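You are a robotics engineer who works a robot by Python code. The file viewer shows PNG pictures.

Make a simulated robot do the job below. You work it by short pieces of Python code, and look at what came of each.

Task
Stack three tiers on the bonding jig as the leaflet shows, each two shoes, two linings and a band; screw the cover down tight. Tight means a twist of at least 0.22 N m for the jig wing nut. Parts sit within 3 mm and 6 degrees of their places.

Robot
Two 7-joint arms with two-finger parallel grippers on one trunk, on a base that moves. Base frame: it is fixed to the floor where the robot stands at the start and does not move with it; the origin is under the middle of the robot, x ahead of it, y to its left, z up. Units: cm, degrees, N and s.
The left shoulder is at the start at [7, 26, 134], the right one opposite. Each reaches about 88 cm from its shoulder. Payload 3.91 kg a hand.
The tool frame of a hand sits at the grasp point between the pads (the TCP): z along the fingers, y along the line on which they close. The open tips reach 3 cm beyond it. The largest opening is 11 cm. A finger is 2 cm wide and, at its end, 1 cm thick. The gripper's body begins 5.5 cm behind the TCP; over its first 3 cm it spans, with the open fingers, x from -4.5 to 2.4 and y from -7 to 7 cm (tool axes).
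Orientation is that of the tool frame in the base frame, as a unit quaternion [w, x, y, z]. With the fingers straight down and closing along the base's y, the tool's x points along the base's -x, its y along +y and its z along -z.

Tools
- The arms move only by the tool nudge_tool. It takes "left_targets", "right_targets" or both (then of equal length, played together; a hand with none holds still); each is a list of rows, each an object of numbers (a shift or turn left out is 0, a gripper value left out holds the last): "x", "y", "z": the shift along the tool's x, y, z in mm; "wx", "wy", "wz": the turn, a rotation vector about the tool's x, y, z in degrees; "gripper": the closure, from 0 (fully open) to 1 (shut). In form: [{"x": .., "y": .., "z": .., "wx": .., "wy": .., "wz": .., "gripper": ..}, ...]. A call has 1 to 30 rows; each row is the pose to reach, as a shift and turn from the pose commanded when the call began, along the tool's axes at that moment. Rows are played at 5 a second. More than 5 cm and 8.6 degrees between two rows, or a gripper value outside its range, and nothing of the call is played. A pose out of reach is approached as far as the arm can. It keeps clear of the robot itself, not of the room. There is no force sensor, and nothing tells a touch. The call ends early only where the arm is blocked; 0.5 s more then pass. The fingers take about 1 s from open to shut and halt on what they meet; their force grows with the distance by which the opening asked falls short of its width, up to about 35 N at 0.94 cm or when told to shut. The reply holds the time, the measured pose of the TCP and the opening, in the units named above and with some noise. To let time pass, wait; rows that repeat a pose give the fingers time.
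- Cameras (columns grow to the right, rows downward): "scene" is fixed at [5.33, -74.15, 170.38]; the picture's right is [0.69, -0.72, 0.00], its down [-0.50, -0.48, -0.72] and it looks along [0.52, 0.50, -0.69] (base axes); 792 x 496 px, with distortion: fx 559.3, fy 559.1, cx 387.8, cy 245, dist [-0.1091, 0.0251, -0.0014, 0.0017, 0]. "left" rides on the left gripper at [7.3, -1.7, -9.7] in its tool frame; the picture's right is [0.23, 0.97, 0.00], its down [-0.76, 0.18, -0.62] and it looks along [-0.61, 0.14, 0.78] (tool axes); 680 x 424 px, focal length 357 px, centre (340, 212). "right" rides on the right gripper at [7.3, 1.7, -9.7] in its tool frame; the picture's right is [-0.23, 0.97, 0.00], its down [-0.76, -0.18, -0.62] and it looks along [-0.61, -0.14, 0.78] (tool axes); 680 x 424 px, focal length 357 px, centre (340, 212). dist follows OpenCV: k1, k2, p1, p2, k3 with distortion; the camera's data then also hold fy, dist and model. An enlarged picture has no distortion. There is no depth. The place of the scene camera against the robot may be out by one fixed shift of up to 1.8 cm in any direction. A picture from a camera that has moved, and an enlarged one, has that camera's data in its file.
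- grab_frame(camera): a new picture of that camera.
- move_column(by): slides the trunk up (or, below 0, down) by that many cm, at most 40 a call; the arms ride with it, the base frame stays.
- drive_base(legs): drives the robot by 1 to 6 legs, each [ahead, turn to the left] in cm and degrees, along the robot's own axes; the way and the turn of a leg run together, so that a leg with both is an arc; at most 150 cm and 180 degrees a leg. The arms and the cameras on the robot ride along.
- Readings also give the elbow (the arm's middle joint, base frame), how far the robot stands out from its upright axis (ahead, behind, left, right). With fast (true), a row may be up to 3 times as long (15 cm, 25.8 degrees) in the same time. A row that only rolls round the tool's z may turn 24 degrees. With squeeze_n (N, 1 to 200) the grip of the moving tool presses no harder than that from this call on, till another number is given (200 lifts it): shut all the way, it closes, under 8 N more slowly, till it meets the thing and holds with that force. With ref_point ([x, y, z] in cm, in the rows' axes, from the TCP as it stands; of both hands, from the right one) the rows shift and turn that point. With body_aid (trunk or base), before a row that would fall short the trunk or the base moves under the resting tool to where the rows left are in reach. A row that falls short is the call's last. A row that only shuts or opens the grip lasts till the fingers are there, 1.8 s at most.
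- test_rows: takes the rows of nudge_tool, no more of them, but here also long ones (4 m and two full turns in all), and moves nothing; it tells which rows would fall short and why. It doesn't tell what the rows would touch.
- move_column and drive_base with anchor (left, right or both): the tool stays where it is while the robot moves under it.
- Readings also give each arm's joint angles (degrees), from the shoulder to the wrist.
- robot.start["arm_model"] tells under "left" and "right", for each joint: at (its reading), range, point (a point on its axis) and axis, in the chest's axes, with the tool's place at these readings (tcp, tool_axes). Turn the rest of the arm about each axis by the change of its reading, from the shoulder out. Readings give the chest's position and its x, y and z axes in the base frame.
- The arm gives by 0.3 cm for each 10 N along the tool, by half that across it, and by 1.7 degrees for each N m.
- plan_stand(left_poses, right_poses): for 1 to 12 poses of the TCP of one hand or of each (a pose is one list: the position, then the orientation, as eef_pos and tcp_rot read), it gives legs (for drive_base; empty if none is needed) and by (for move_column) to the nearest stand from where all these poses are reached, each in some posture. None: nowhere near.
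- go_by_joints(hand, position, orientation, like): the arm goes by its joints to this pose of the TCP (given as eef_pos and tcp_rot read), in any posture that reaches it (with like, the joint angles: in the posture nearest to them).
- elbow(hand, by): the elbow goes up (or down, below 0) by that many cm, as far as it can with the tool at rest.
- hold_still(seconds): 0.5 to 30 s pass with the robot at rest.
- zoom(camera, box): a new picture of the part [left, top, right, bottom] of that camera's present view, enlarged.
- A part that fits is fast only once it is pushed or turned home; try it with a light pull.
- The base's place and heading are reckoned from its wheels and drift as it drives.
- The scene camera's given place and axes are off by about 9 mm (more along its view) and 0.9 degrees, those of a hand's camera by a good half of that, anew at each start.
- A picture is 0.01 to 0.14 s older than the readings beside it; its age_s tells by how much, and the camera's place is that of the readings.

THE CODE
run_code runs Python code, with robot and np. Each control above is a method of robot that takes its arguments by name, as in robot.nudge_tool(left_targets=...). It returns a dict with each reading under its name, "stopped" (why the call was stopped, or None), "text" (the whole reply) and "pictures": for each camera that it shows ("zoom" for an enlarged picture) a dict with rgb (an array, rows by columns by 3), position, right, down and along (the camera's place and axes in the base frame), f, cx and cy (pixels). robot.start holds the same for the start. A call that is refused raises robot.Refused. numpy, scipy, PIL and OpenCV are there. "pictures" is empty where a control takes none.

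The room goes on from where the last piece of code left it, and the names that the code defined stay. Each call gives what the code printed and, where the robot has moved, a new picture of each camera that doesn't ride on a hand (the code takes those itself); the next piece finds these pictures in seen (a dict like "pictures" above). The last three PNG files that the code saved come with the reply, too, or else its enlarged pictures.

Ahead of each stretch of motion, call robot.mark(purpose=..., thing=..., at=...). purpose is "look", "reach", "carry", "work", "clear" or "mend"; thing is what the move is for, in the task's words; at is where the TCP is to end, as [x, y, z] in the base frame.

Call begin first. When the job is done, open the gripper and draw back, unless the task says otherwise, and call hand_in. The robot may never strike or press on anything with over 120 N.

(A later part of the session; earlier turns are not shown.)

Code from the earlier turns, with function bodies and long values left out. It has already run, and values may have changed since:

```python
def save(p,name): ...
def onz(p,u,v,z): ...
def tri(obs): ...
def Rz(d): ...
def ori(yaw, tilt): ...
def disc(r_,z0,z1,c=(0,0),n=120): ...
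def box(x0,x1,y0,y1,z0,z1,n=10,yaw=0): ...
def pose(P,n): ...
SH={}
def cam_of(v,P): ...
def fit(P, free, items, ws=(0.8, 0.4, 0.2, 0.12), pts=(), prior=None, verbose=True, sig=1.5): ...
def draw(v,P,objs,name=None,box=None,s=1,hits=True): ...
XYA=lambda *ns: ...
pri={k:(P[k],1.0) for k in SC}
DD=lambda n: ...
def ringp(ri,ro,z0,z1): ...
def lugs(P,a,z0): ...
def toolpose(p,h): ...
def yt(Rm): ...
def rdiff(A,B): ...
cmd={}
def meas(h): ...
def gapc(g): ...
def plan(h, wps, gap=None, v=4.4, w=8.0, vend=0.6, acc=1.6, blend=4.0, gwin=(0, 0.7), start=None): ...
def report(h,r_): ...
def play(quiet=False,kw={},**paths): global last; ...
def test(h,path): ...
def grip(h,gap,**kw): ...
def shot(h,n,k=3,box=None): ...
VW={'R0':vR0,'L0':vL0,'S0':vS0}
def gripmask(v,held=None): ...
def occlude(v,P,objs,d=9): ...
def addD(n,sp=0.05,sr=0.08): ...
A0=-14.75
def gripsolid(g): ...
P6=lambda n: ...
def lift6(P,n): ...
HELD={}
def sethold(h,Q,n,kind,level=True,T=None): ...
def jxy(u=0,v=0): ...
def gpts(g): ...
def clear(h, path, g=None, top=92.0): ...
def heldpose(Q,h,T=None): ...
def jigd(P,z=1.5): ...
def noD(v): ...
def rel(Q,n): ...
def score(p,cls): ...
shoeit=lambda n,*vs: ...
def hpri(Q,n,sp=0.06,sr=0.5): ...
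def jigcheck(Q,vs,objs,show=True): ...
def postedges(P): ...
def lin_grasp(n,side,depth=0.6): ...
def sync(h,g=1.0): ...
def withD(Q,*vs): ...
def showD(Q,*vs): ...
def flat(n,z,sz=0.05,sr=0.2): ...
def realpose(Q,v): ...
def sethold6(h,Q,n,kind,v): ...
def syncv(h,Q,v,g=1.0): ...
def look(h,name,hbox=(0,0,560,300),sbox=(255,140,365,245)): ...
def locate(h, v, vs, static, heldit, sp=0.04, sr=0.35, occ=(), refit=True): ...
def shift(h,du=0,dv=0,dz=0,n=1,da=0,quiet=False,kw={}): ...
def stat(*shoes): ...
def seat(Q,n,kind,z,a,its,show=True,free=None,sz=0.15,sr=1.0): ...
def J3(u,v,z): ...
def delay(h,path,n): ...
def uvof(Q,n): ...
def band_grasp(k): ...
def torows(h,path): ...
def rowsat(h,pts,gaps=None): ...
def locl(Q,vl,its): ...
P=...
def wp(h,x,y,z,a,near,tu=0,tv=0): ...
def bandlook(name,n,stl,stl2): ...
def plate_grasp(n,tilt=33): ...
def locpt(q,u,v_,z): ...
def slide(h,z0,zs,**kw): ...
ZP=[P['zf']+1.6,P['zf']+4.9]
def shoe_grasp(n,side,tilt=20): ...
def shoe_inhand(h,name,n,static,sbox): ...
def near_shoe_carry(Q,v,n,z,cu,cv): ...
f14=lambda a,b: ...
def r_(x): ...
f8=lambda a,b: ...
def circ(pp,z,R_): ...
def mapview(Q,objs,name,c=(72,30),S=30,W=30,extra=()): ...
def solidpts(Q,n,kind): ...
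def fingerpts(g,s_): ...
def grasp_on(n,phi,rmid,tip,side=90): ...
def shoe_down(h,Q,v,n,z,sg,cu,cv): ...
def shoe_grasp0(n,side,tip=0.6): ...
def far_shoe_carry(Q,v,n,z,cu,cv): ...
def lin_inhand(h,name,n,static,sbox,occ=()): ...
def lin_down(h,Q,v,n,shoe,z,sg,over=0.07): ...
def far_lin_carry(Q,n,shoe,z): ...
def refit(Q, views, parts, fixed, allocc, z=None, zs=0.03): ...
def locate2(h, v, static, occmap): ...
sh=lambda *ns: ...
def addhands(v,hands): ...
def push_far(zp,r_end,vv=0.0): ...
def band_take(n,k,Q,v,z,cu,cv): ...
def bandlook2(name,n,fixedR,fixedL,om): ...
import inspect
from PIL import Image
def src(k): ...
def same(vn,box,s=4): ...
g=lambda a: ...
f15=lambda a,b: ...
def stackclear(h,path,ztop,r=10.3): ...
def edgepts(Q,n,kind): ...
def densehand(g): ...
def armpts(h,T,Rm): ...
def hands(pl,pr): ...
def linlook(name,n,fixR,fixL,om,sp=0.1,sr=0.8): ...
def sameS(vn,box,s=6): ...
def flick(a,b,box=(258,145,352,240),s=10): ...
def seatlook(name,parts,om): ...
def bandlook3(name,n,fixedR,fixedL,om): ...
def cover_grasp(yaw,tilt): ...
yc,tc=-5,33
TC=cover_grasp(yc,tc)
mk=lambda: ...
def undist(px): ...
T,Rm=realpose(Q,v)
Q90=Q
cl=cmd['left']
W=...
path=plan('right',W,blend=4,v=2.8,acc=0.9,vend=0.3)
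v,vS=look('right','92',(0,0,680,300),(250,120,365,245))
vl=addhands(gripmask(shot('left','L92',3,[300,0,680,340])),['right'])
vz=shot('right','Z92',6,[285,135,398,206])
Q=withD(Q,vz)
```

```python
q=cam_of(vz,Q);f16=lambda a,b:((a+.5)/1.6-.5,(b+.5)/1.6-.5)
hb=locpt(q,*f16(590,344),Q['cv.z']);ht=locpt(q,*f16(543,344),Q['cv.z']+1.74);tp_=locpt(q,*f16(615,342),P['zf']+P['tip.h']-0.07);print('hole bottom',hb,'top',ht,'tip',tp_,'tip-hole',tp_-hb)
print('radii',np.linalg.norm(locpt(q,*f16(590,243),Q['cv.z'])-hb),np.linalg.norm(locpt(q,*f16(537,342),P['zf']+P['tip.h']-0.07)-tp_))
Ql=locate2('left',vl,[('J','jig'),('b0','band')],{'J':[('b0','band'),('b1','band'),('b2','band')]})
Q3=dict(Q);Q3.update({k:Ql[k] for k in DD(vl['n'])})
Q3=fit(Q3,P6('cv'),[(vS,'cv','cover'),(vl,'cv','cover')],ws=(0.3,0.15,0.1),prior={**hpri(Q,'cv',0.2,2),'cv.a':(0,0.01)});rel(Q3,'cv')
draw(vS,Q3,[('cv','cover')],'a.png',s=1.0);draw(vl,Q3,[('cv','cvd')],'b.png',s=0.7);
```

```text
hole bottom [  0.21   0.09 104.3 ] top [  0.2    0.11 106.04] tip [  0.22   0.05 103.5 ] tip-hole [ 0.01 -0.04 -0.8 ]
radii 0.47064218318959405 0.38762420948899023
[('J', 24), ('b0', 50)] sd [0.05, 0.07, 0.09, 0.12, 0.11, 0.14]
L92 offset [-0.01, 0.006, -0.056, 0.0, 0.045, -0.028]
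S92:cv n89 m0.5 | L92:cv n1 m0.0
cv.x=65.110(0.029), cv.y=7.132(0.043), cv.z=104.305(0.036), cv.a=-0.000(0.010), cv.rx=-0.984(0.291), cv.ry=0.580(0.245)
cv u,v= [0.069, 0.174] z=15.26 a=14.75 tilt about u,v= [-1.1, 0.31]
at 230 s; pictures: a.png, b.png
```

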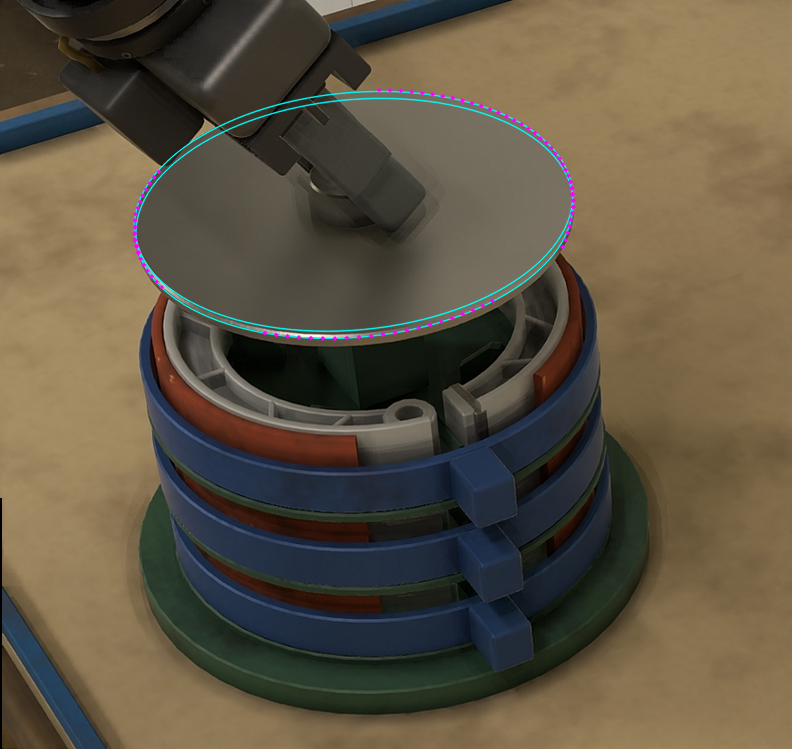

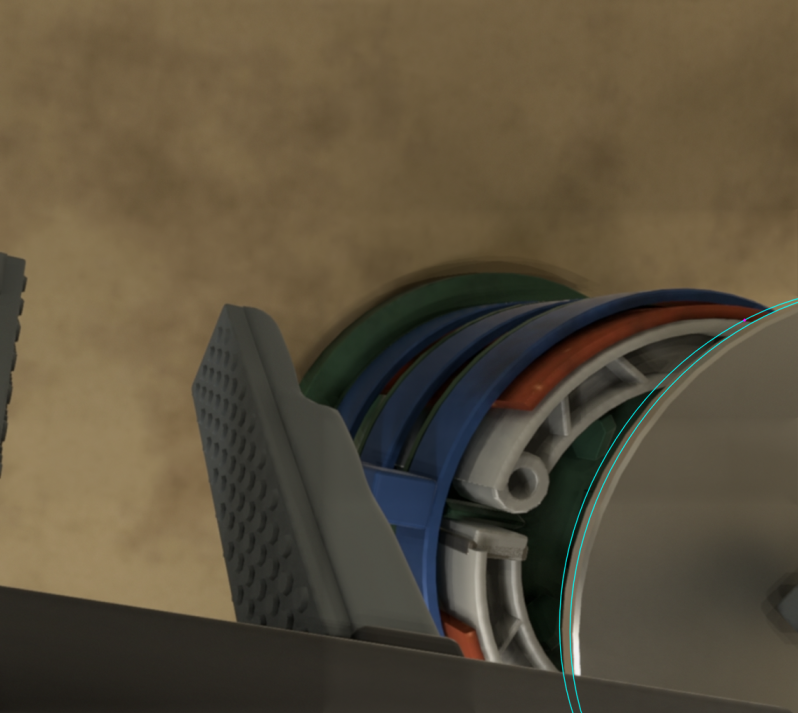

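```python
T0=cmd['right']['T'].copy();z0=Q['cv.z'];d=Rz(A0)@[0.0,-0.03,0]
play(right=rowsat('right',[T0+d+[0,0,z_-z0] for z_ in(104.0,103.65,103.3,102.9,102.5)]))
v,vS=look('right','93',(0,0,680,300),(250,120,365,245));Q=withD(heldpose(P,'right'),v);rel(Q,'cv');fit.M=[]
vz=shot('right','Z93',6,[285,135,398,206]);Q=withD(Q,vz);vz['p']['rgb']=np.clip(vz['p']['rgb']*1.7,0,255).astype(np.uint8)
draw(v,Q,[('cv','cvd')],'a.png',s=0.5);draw(vz,Q,[('cv','cvd')],'b.png',s=1.2);draw(vS,Q,[],'c.png',s=0.9);
```

```text
right t 231.5 stopped None cmd [ 64.04   6.98 106.24] cam-cmd [ 0.08  0.17 -0.01] [-0.14  0.09 -0.  ] eef-cmd [ 0.05  0.17 -0.28] [-0.09 -0.03 -0.03] gap 2.92 q [106.3, -6.5, -119.3, 115.7, -67.3, -28.9, 22.5] chestz 133.67
cv u,v= [0.035, 0.142] z=13.55 a=14.75 tilt about u,v= [-0.15, 0.05]
at 231 s; pictures: scene, a.png, b.png, c.png
```

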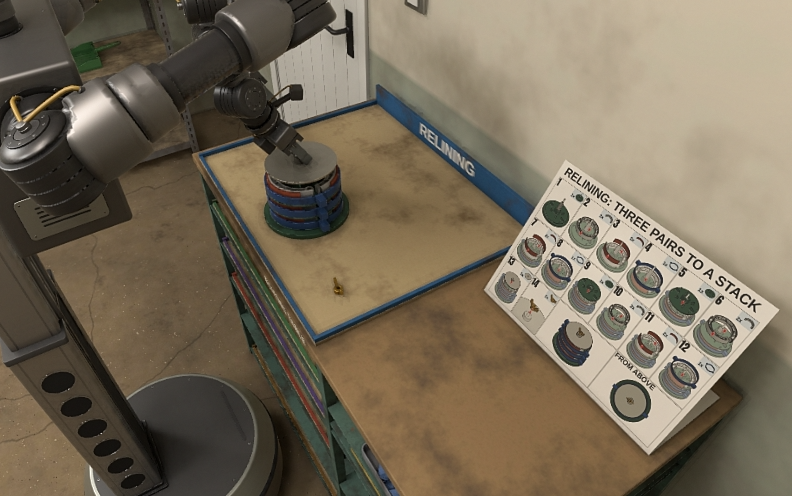

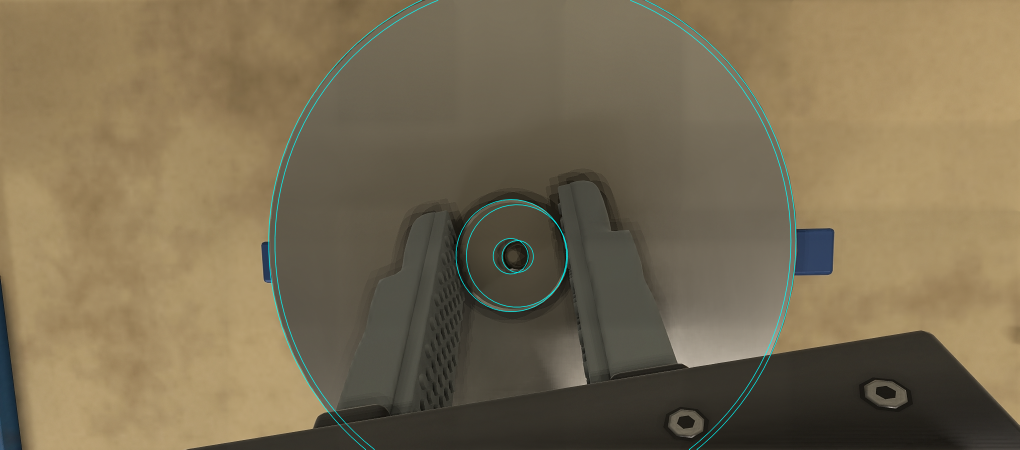

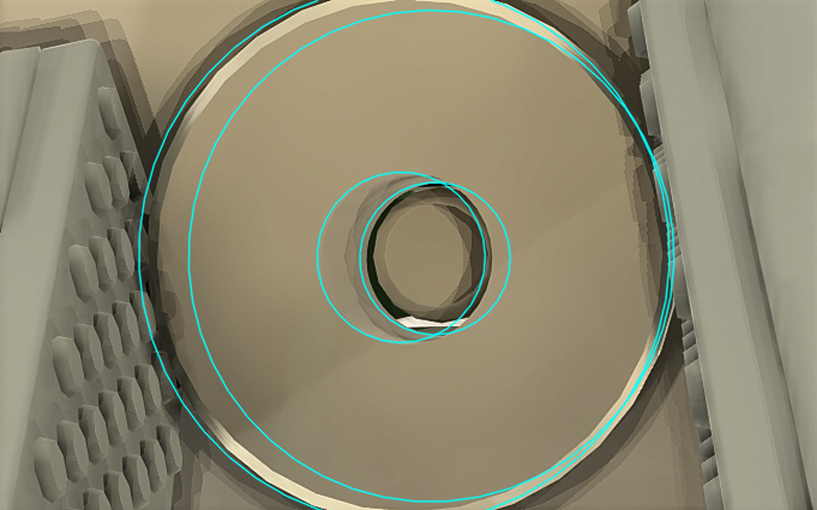

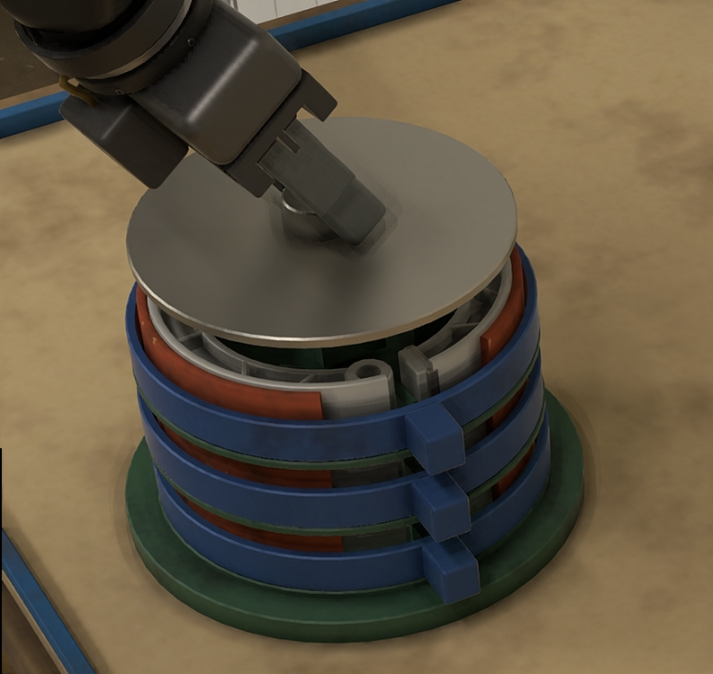

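```python
play(right=rowsat('right',[T0+d+[0,0,z_-z0] for z_ in(102.0,101.4,100.9,100.55,100.33)]))
v,vS=look('right','94',(0,0,680,300),(250,120,365,245));Q=withD(heldpose(P,'right'),v);rel(Q,'cv');fit.M=[]
draw(v,Q,[('cv','cvd')],'a.png',s=0.5);draw(vS,Q,[],'c.png',s=1.1);
save(same('N79',(375,115,445,235),9),'b.png')
```

```text
right t 232.7 stopped None cmd [ 64.04   6.98 104.07] cam-cmd [0.08 0.08 0.02] [-0.11 -0.02 -0.02] eef-cmd [ 0.18  0.18 -0.04] [-0.09 -0.03 -0.03] gap 2.92 q [103.5, -6.9, -120.9, 114.3, -66.7, -31.4, 21.7] chestz 133.67
cv u,v= [0.056, 0.062] z=11.41 a=14.73 tilt about u,v= [-0.1, -0.05]
at 233 s; pictures: scene, a.png, c.png, b.png
```

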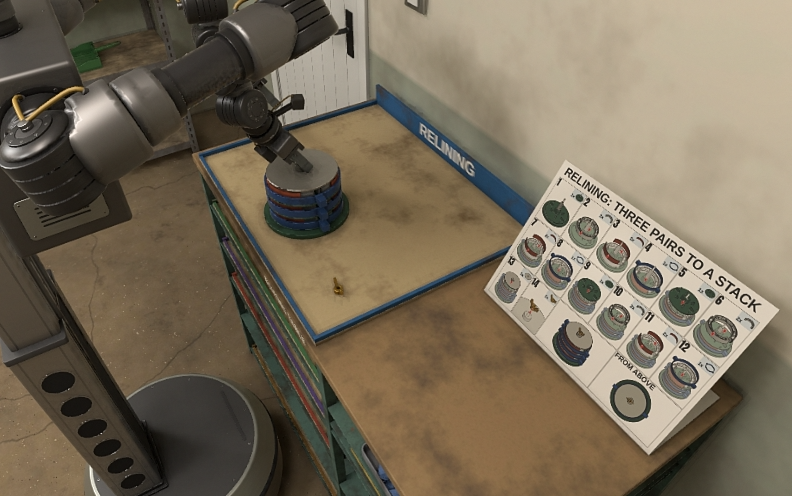

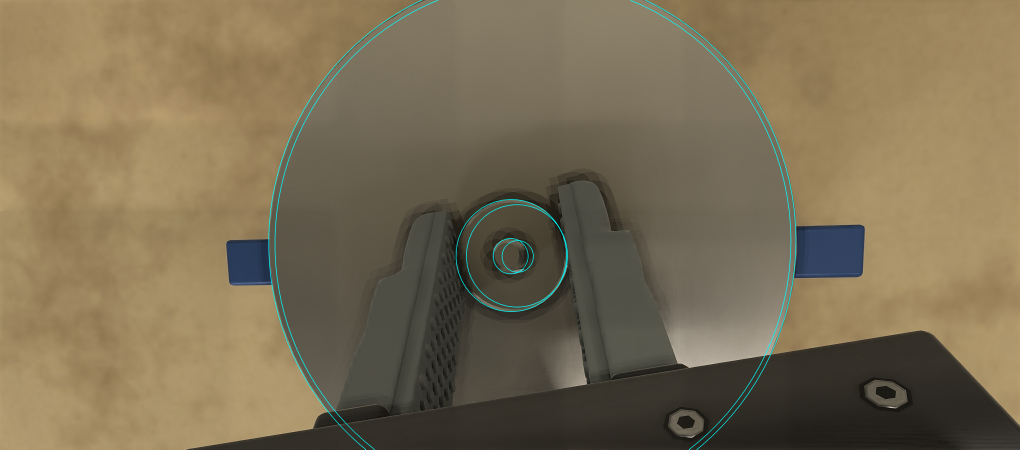

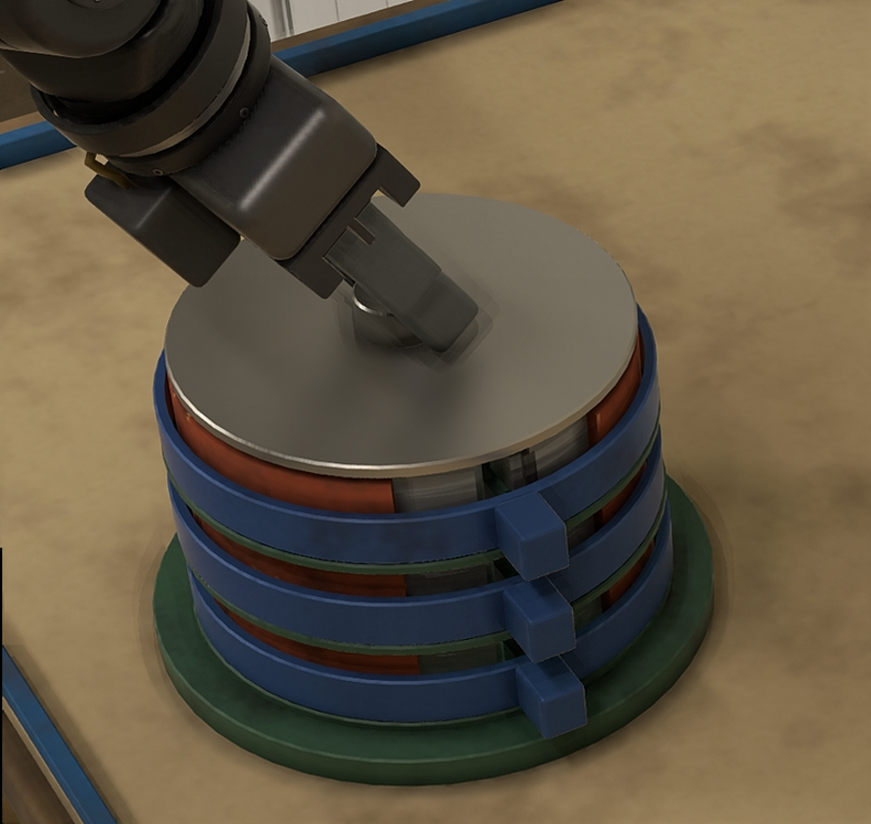

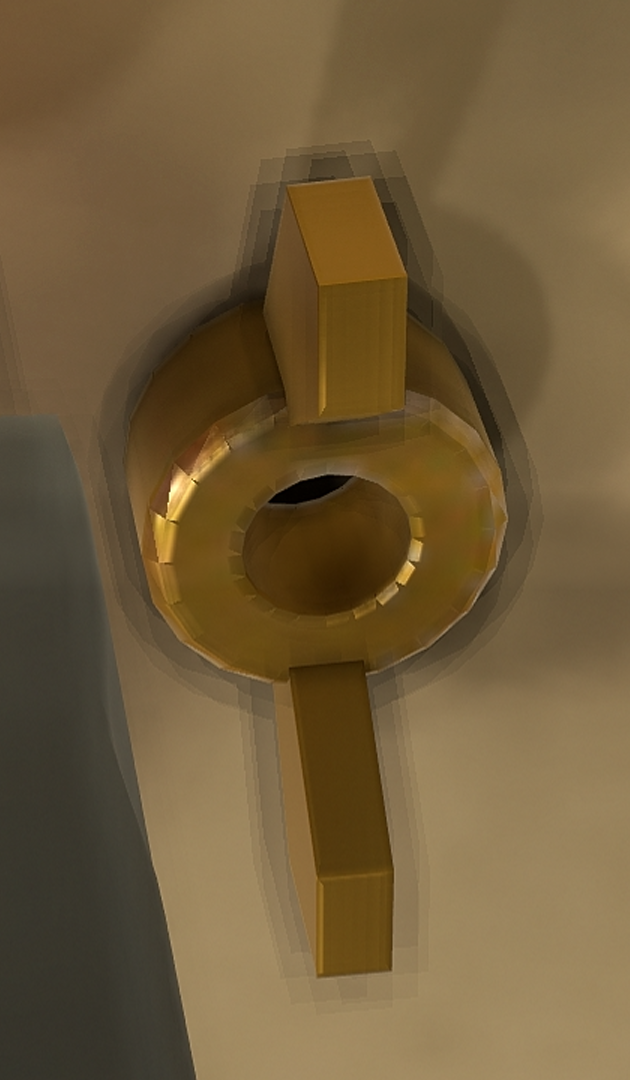

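```python
Q94,v94=Q,v
vN=shot('scene','SN',6,[300,255,380,315]);save(sameS('SN',(322,270,354,302),28),'a.png')
qn=cam_of(VW['N79'],P);pN=VW['N79']['p'];kN=pN['f']/357.0
def n79(a,b): return ((375+a/9-340)*kN+pN['cx'],(115+b/9-212)*kN+pN['cy'])
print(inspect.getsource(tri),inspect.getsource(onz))
for zz in(0.9,1.0):print('hole centre',onz(qn,*n79(327,545),P['zf']+zz))
```

```text
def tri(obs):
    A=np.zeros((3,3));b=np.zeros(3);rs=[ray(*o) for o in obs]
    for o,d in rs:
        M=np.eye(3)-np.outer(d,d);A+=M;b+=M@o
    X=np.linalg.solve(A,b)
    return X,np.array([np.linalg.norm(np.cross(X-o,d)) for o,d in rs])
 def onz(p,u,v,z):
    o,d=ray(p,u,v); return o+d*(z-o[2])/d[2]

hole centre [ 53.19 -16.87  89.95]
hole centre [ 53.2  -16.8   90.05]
at 233 s; pictures: a.png
```

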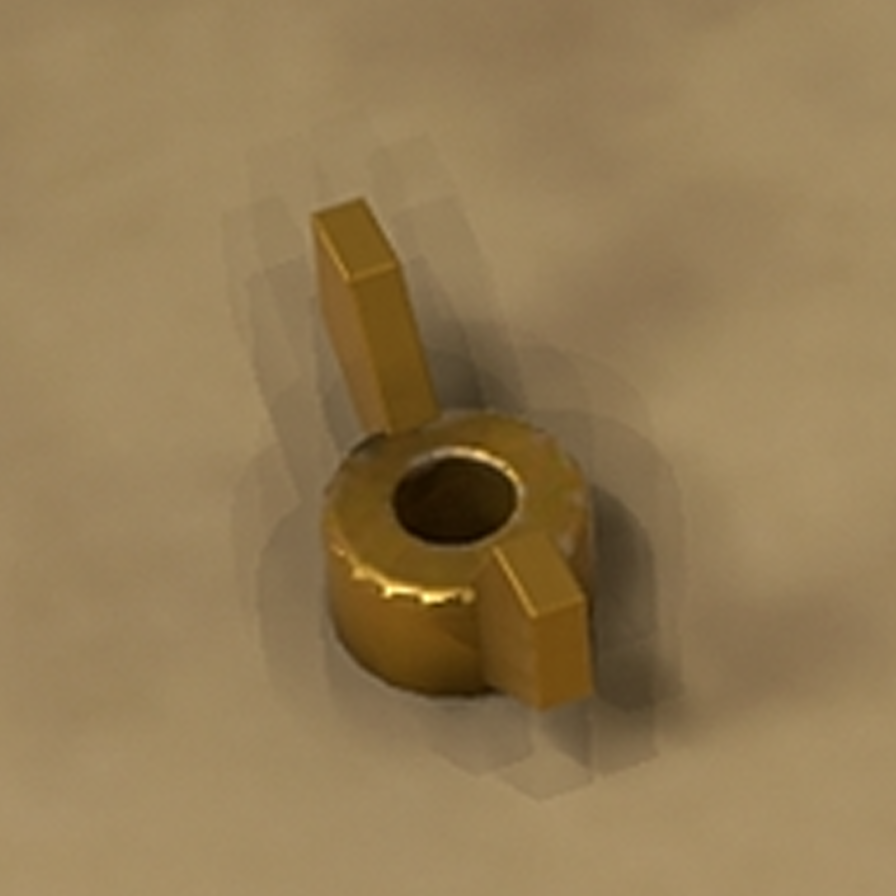

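```python
pS=vN['p'];qs=cam_of(vN,P);kS=pS['f']/559.3
def sn(a,b): return ((322+a/28-387.8)*kS+pS['cx'],(270+b/28-245)*kS+pS['cy'])
pairs={'hole':((327,545),(455,497)),'+ot-':((318,285),(311,215)),'+ot+':((406,278),(362,198)),'+it-':((320,415),(352,277)),'+it+':((404,408),(402,263)),'-it-':((317,878),(495,552)),'-it+':((392,870),(545,535)),'-ot-':((317,975),(532,615)),'-ot+':((391,968),(583,598))}
X={k:tri([(qn,*n79(*a)),(qs,*sn(*b))]) for k,(a,b) in pairs.items()};c0=X['hole'][0]
for k,(x,e) in X.items():print(k,x,Rz(-A0)@(x-[c0[0],c0[1],P['zf']]),e)
d_=(X['+ot-'][0]+X['+ot+'][0]-X['-ot-'][0]-X['-ot+'][0])/2;print('wing angle',np.degrees(np.arctan2(d_[1],d_[0])),'span',np.linalg.norm(d_),'mid',(X['+ot-'][0]+X['+ot+'][0]+X['-ot-'][0]+X['-ot+'][0])/4)
print('body dia',np.linalg.norm(onz(qn,*n79(141,560),c0[2]-0.08)-onz(qn,*n79(508,515),c0[2]-0.08)),'hole',np.linalg.norm(onz(qn,*n79(243,555),c0[2]-0.05)-onz(qn,*n79(411,532),c0[2]-0.05)))
Image.fromarray(np.zeros((8,8,3),np.uint8)).save('x.png')
```

```text
hole [ 53.21 -16.76  90.1 ] [0.   0.   1.06] [0. 0.]
+ot- [ 53.76 -14.74  91.08] [0.02 2.09 2.03] [0. 0.]
+ot+ [ 54.13 -14.89  91.09] [0.41 2.04 2.04] [0.01 0.01]
+it- [ 53.54 -15.4   91.09] [-0.03  1.4   2.04] [0.02 0.02]
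+it+ [ 53.89 -15.55  91.08] [0.35 1.35 2.03] [0.01 0.01]
-it- [ 52.51 -18.03  91.07] [-0.35 -1.41  2.02] [0. 0.]
-it+ [ 52.87 -18.16  91.06] [ 0.03 -1.44  2.01] [0.01 0.01]
-ot- [ 52.28 -18.65  91.08] [-0.42 -2.07  2.03] [0.01 0.01]
-ot+ [ 52.64 -18.79  91.08] [-0.04 -2.11  2.03] [0. 0.]
wing angle 69.15496661932215 span 4.178232523764889 mid [ 53.2  -16.77  91.08]
body dia 1.9024140519543633 hole 0.8706069169067262
at 233 s; pictures: x.png
```

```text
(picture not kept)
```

```python
P.update({'nut.x':53.2,'nut.y':-16.77,'nut.z':P['zf'],'nut.a':69.15,'nut.rx':0,'nut.ry':0})
def nutshape(P):
    So,E=disc(0.95,0,1.0,n=48);E=list(E)+list(disc(0.43,0.99,1.0,n=24)[1]);So=list(So)
    for s_ in(1,-1):
        pr_=np.array([(0.85,0.15),(2.1,1.15),(2.1,2.02),(1.4,2.02),(0.8,1.0),(0.85,0.15)])
        for y in(-0.2,0.2):E.append(np.array([(s_*x,y,z_) for x,z_ in pr_]))
        for x,z_ in pr_[1:4]:E.append(np.array([(s_*x,-0.2,z_),(s_*x,0.2,z_)]))
        So+=box(s_*1.4,s_*2.1,-0.2,0.2,1.15,2.02,2)[0]
    return So,E
SH['nut']=nutshape
fit.M=[];draw(VW['N79'],P,[('nut','nut')],'a.png',s=1.0);draw(vN,P,[('nut','nut')],'b.png',box=(280,150,520,350),s=3)
TN=np.array([53.2,-16.77,P['zf']+0.25+3]);yn=69.15;c=cmd['right'];H_=HELD.pop('right')
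mk=lambda:plan('right',[(c['T']+Rz(-5)@[-2.0,0,4.5],c['yaw'],33),(J3(-6,-11,107),20,20),(TN+[0,1,9],yn-8,3),(TN+[0,0,3.5],yn,0),(TN,yn,0)],gap=3.1,blend=2.5,gwin=(0.3,0.7),vend=0.3)
path=mk();clear('right',path);test('right',path);HELD['right']=H_
for yy in(150,158,165):test('right',plan('right',[(TN,yn,0),(J3(0,0,108),yy,0),(J3(0,0,105.4),yy,0)]))
for yy in(-170,-180,-190):test('right',plan('right',[(J3(0,0,108),-5,0),(J3(0,0,105.4),yy,0)]))
```

```text
hand-post [0.4, 2.5, 3.5, 5.9, 8.8, 11.1, 13.0, 15.1, 15.4, 16.2, 17.0, 16.7, 16.0, 15.8, 15.8]
hand z [102.5, 105.1, 104.9, 104.5, 104.0, 103.2, 102.2, 101.2, 100.2, 99.2, 97.8, 94.5, 91.8, 90.1, 89.3]
15 rows: every row is in reach
24 rows: every row is in reach
25 rows: every row is in reach
26 rows: every row is in reach
28 rows: every row is in reach
29 rows: every row is in reach
30 rows: every row is in reach
at 233 s; pictures: scene, a.png, b.png
```

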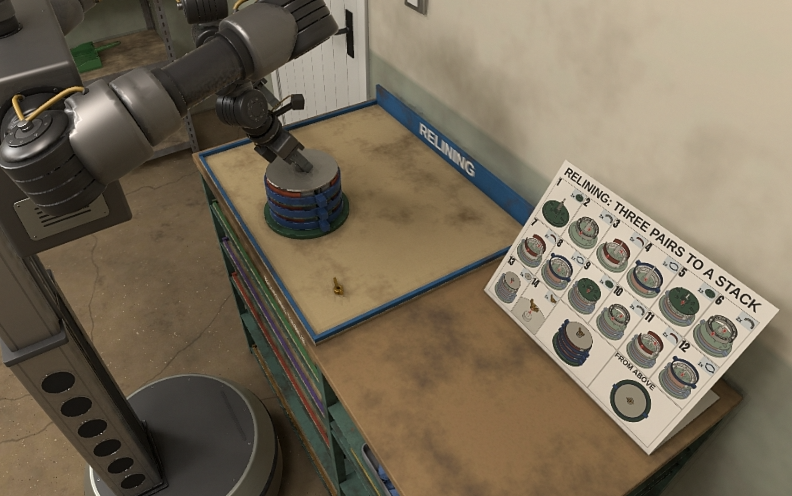

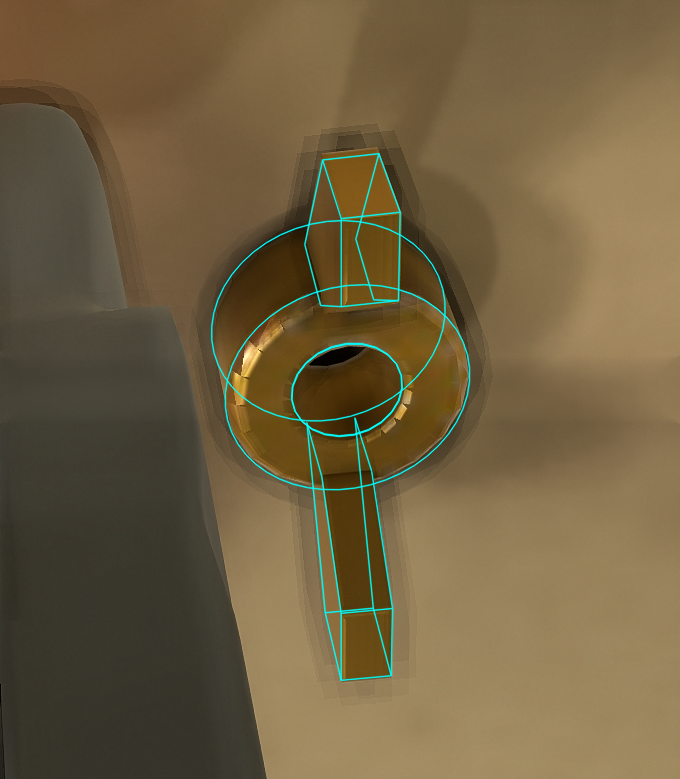

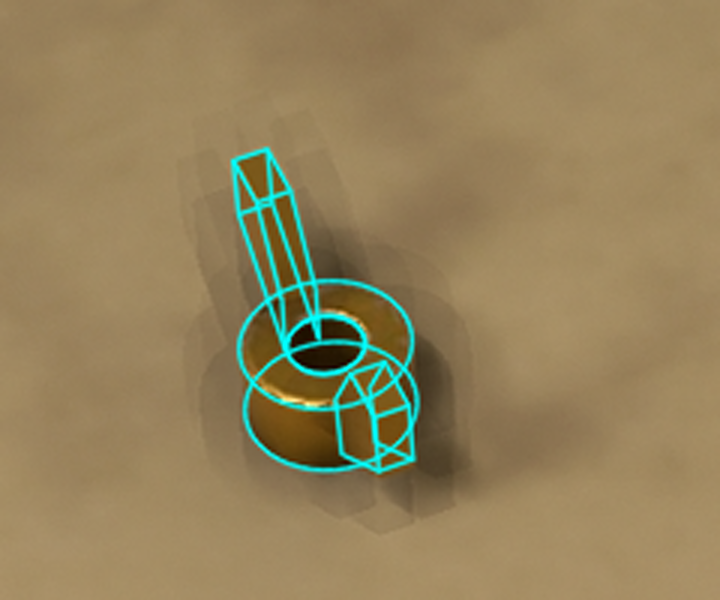

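```python
robot.mark(purpose='clear',thing='cover',at=list(cmd['right']['T']+[-2,0,4.5]))
grip('right',4.1);HELD.pop('right');c=cmd['right'];path=mk();clear('right',path)
vl=addhands(gripmask(shot('left','L95',3,[300,0,680,340])),['right']);vS=addhands(shot('scene','S95',6,[250,120,365,245]),['right'])
robot.mark(purpose='reach',thing='wing nut',at=list(TN))
play(right=path)
v=shot('right','R96',5,[230,90,450,240]);Q=withD(P,v);fit.M=[]
draw(v,Q,[('nut','nut')],'a.png',s=1.0);print(v['T']-TN)
vN2=shot('scene','SN2',6,[300,245,380,305]);draw(vN2,P,[('nut','nut')],'b.png',box=(230,100,570,400),s=2.5);
```

```text
right t 233.3 stopped None cmd [ 64.04   6.98 104.07] cam-cmd [ 0.05  0.12 -0.  ] [-0.13 -0.03 -0.05] eef-cmd [ 0.15  0.21 -0.05] [-0.09 -0.03 -0.03] gap 4.1 q [103.5, -6.9, -120.9, 114.3, -66.7, -31.4, 21.7] chestz 133.67
hand-post [1.7, 2.8, 3.2, 5.1, 8.1, 10.6, 12.7, 15.1, 15.4, 16.2, 17.0, 16.7, 16.0, 15.8, 15.8]
hand z [102.5, 105.1, 104.9, 104.5, 104.0, 103.2, 102.2, 101.2, 100.2, 99.2, 97.8, 94.5, 91.8, 90.1, 89.3]
right t 236.9 stopped None cmd [ 53.2  -16.77  92.3 ] cam-cmd [0.07 0.07 0.15] [ 0.07 -0.01 -0.12] eef-cmd [ 0.18  0.09 -0.22] [0.   0.   0.07] gap 3.11 q [89.3, 34.7, -123.5, 112.4, -58.3, -12.8, -98.8] chestz 133.4
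[0.07 0.07 0.15]
at 237 s; pictures: scene, a.png, b.png
```

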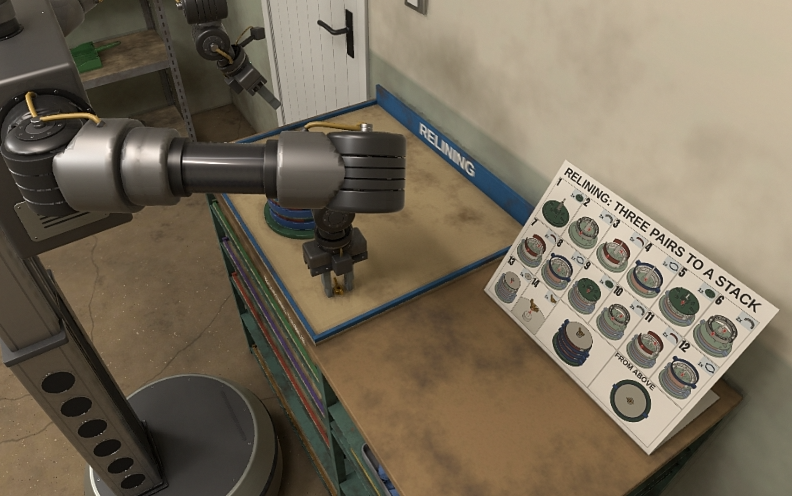

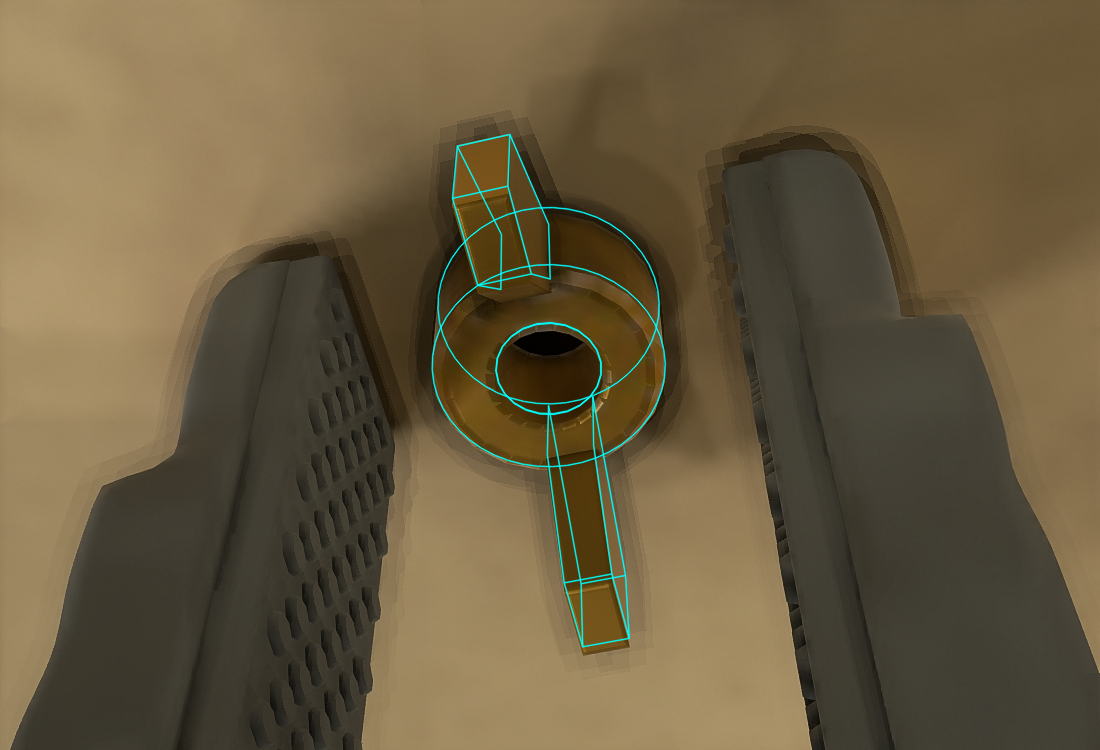

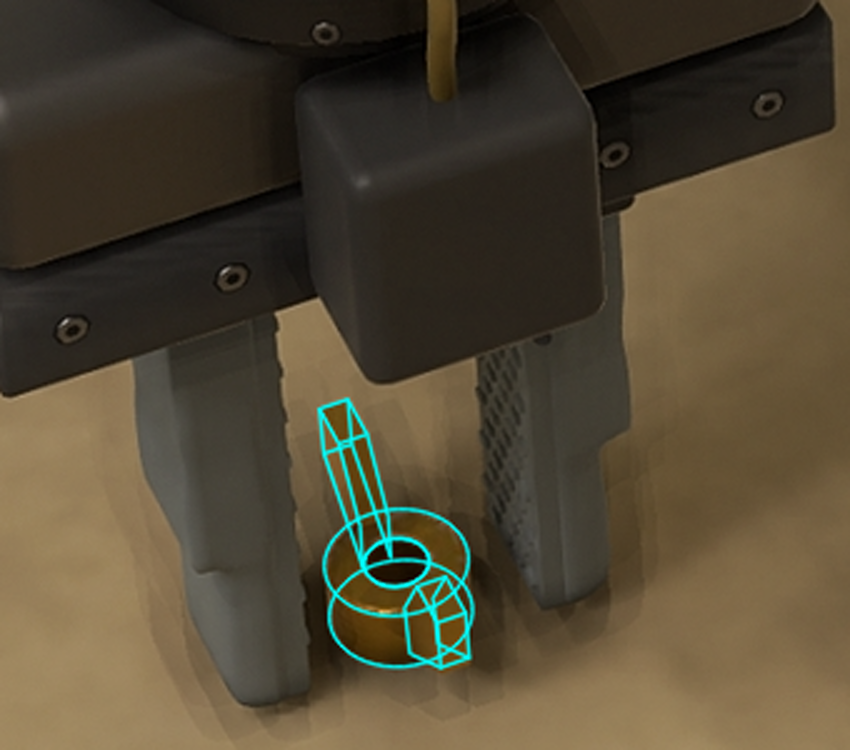

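```python
def nutpt(x,y,z):
    def f(Q):
        Rm,t=pose(Q,'nut');return (t+Rm@[x,y,z])[None]
    return f
pts=[(v,nutpt(2.1,0.2,2.03),np.array([455,206.]),1),(v,nutpt(2.1,-0.2,2.03),np.array([509,194.]),1),(v,nutpt(-2.1,0.2,2.03),np.array([583,655.]),1),(v,nutpt(-2.1,-0.2,2.03),np.array([629,647.]),1),(v,nutpt(0,0,1.02),np.array([548,374.]),1.5)]
Q=fit(Q,DD('R96')[:3],[],ws=(1,),pts=pts,prior=pri);Tr,Rm=realpose(Q,v);e=Tr-TN;print('real-target',e,Rz(-yn)@e)
c=cmd['right'];goal=c['T']-e*[0.8,0.8,1]+[0,0,-0.07]
play(right=rowsat('right',[goal]));grip('right',0)
v=shot('right','R97',5,[230,90,450,240]);Q=withD(P,v);fit.M=[]
draw(v,Q,[('nut','nut')],'a.png',s=1.0);print(v['T']-TN)
vN2=shot('scene','SN2',6,[300,245,380,305]);draw(vN2,P,[],'b.png',box=(230,100,570,400),s=2.5);
```

```text
pts [[-1.9, 0.2], [-0.4, -0.0], [0.5, -0.5], [1.1, -0.9], [1.4, 3.6]]
R96.d0=0.006(0.009), R96.d1=0.026(0.012), R96.d2=-0.067(0.024)
real-target [0.08 0.1  0.09] [ 0.12 -0.04  0.09]
right t 237.5 stopped None cmd [ 53.14 -16.85  92.14] cam-cmd [0.12 0.06 0.12] [ 0.01 -0.18 -0.11] eef-cmd [ 0.24  0.13 -0.11] [ 0.07 -0.09  0.07] gap 3.12 q [89.1, 34.8, -123.6, 112.4, -58.1, -13.1, -98.9] chestz 133.4
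right t 238.2 stopped None cmd [ 53.14 -16.85  92.14] cam-cmd [0.1  0.06 0.11] [ 0.02 -0.12 -0.12] eef-cmd [ 0.22  0.13 -0.11] [ 0.16 -0.03 -0.09] gap 1.8 q [89.1, 34.8, -123.6, 112.3, -58.2, -13.0, -98.9] chestz 133.4
[ 0.04 -0.02 -0.05]
at 238 s; pictures: scene, a.png, b.png
```

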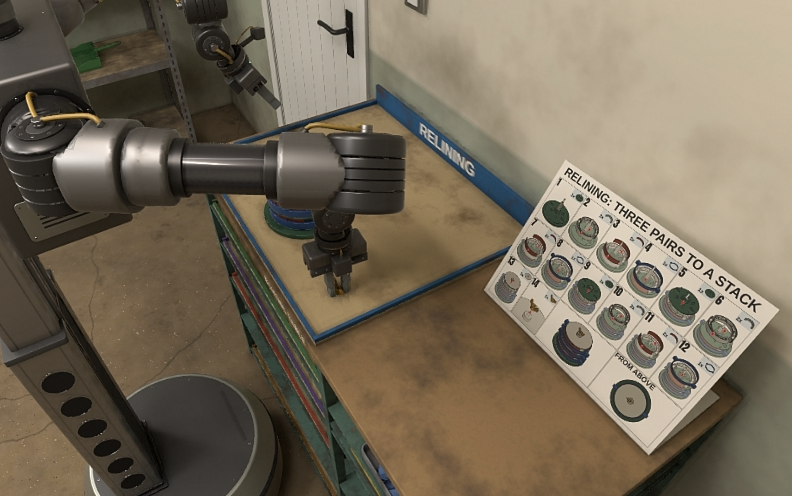

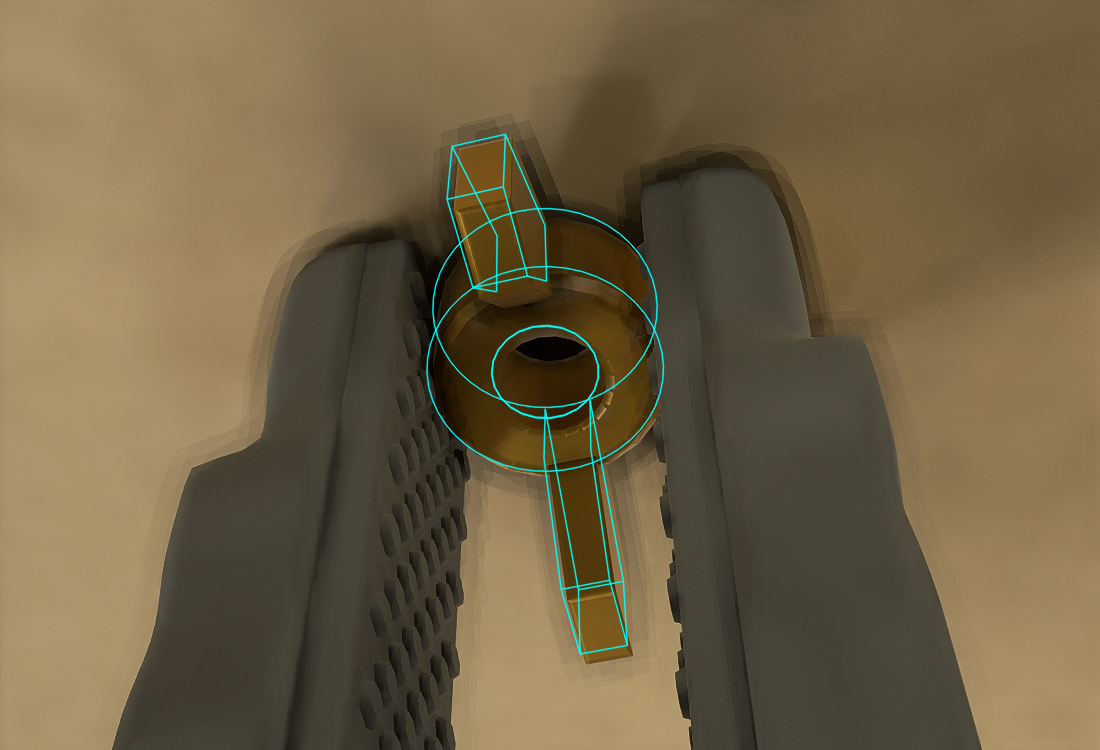

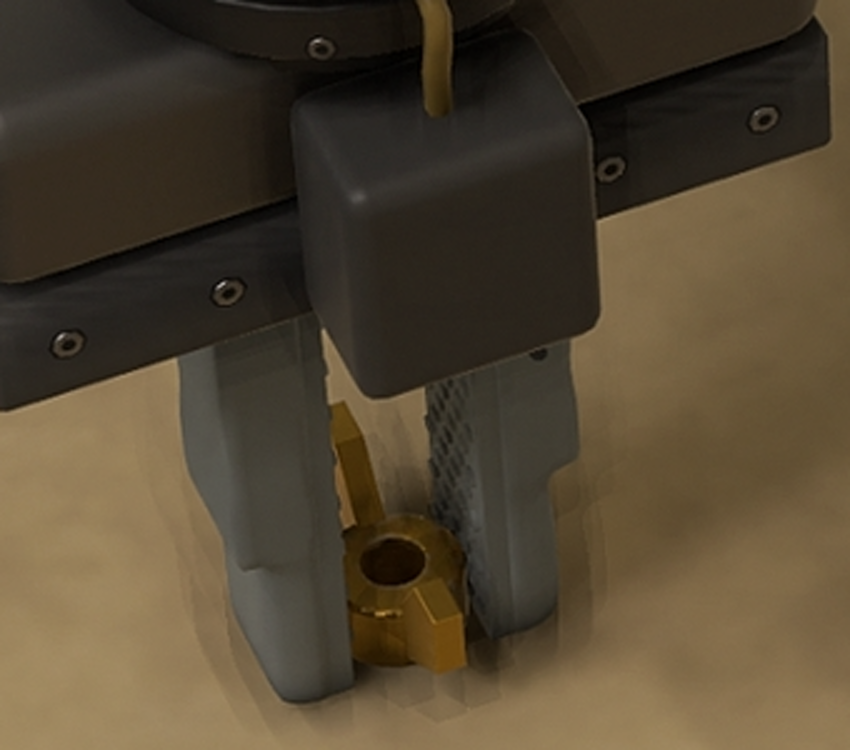

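```python
NP=[((2.1,0.2,2.03),(456,213)),((2.1,-0.2,2.03),(510,201)),((-2.1,0.2,2.03),(586,663)),((-2.1,-0.2,2.03),(632,655)),((0,0,1.02),(550,376))]
Q=withD(P,v);Q['R97.d2']=-0.07
Q=fit(Q,XYA('nut'),[],ws=(1,),pts=[(v,nutpt(*a),np.array(b,float),1) for a,b in NP])
for k in P6('nut'):P[k]=Q[k]
sethold6('right',Q,'nut','nut',v);syncv('right',Q,v,0.5);print(HELD['right'])
a0=Q['nut.a'];ys=155
W=[wp('right',Q['nut.x'],Q['nut.y'],97,a0,69),wp('right',*jxy(-3,-12),106,a0+35,105),wp('right',*jxy(0,0),106.8,ys-3,ys),wp('right',*jxy(0,0),105.7,ys,ys)]
path=plan('right',W,blend=3,v=3.2,w=7,acc=1.2,vend=0.3);clear('right',path,1.8);test('right',path);stackclear('right',path,ZP[2]+3.4)
cl=cmd['left'];hands([(cl['T'],cl['R'])],path)
Image.fromarray(np.zeros((8,8,3),np.uint8)).save('x.png')
```

```text
pts [[-2.0, -1.6], [0.5, -1.9], [-0.5, 1.9], [0.7, 1.4], [1.0, 8.5]]
nut.x=53.210(0.004), nut.y=-16.844(0.005), nut.a=69.081(0.109)
right real-cmd [0.1  0.06 0.04] [ 0.02 -0.12 -0.12]
{'n': 'nut', 'kind': 'nut', 'R': array([[ 1., -0.,  0.],
       [-0., -1.,  0.],
       [ 0., -0., -1.]]), 't': array([-0.07, -0.01,  3.13])}
hand-post [15.9, 16.3, 16.6, 15.3, 13.5, 12.5, 12.5, 11.7, 9.6, 7.8, 6.3, 4.8, 3.7, 3.2, 3.3, 3.2, 2.9, 2.4]
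part-post [23.4, 23.4, 23.1, 21.3, 18.7, 16.3, 14.3, 12.2, 10.4, 9.0, 7.3, 5.8, 4.4, 3.4, 3.1, 3.1, 2.7, 2.2]
part z [90.4, 92.8, 95.9, 98.3, 100.0, 101.6, 103.3, 104.9, 106.0, 106.2, 106.3, 106.4, 106.5, 106.6, 106.7, 106.7, 106.2, 105.7]
18 rows: every row is in reach
part-stack [14.2, 14.2, 13.9, 12.1, 9.6, 7.3, 5.8, 5.0, 5.2, 5.3, 5.5, 5.6, 5.7, 5.8, 5.9, 5.8, 5.4, 4.9]
hand-hand [32.2, 31.8, 31.3, 29.5, 26.6, 23.7, 20.8, 18.2, 15.9, 14.4, 13.1, 11.9, 10.8, 9.9, 9.2, 8.8, 8.8, 9.1]
at 238 s; pictures: scene, x.png
```

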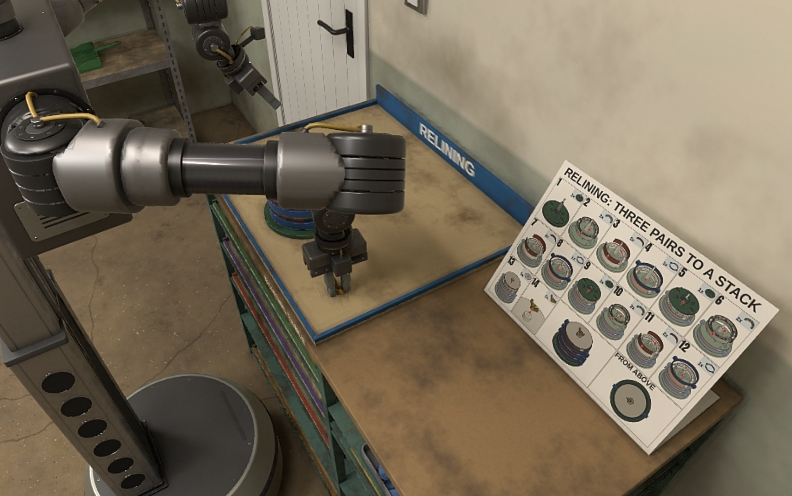

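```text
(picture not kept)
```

```python
robot.mark(purpose='carry',thing='wing nut',at=list(wp('right',*jxy(0,0),103.3,ys,ys)[0]))
play(right=path)
P.update({'cv.x':P['J.x'],'cv.y':P['J.y'],'cv.z':P['zf']+11.36,'cv.a':0,'cv.rx':0,'cv.ry':0})
def nutlook(name):
    v=shot('right','R'+name,5,[230,50,450,240]);vS=shot('scene','S'+name,6,[265,125,345,195]);vl=shot('left','L'+name,5,[545,190,680,330])
    Q=withD(heldpose(P,'right') if 'right' in HELD else P,v,vl);fit.M=[];return Q,v,vS,vl
Q,v,vS,vl=nutlook('98');rel(Q,'nut')
ob=[('nut','nut'),('J','tip'),('cv','cvd')]
draw(v,Q,ob,'a.png',s=1.0);draw(vS,Q,ob,'b.png',box=(230,60,570,400),s=2.6);draw(vl,Q,ob,'c.png',s=1.2);
```

```text
right t 242.2 stopped None cmd [ 64.94   7.02 108.83] cam-cmd [0.03 0.09 0.03] [ 0.02  0.21 -0.12] eef-cmd [ 0.2   0.28 -0.26] [ 0.07  0.3  -0.02] gap 1.8 q [108.3, -2.4, -114.9, 93.2, -63.2, 17.1, -163.1] chestz 133.51
nut u,v= [-0.0, 0.09] z=16.69 a=-10.37 tilt about u,v= [-0.03, 0.21]
at 242 s; pictures: scene, a.png, b.png, c.png
```

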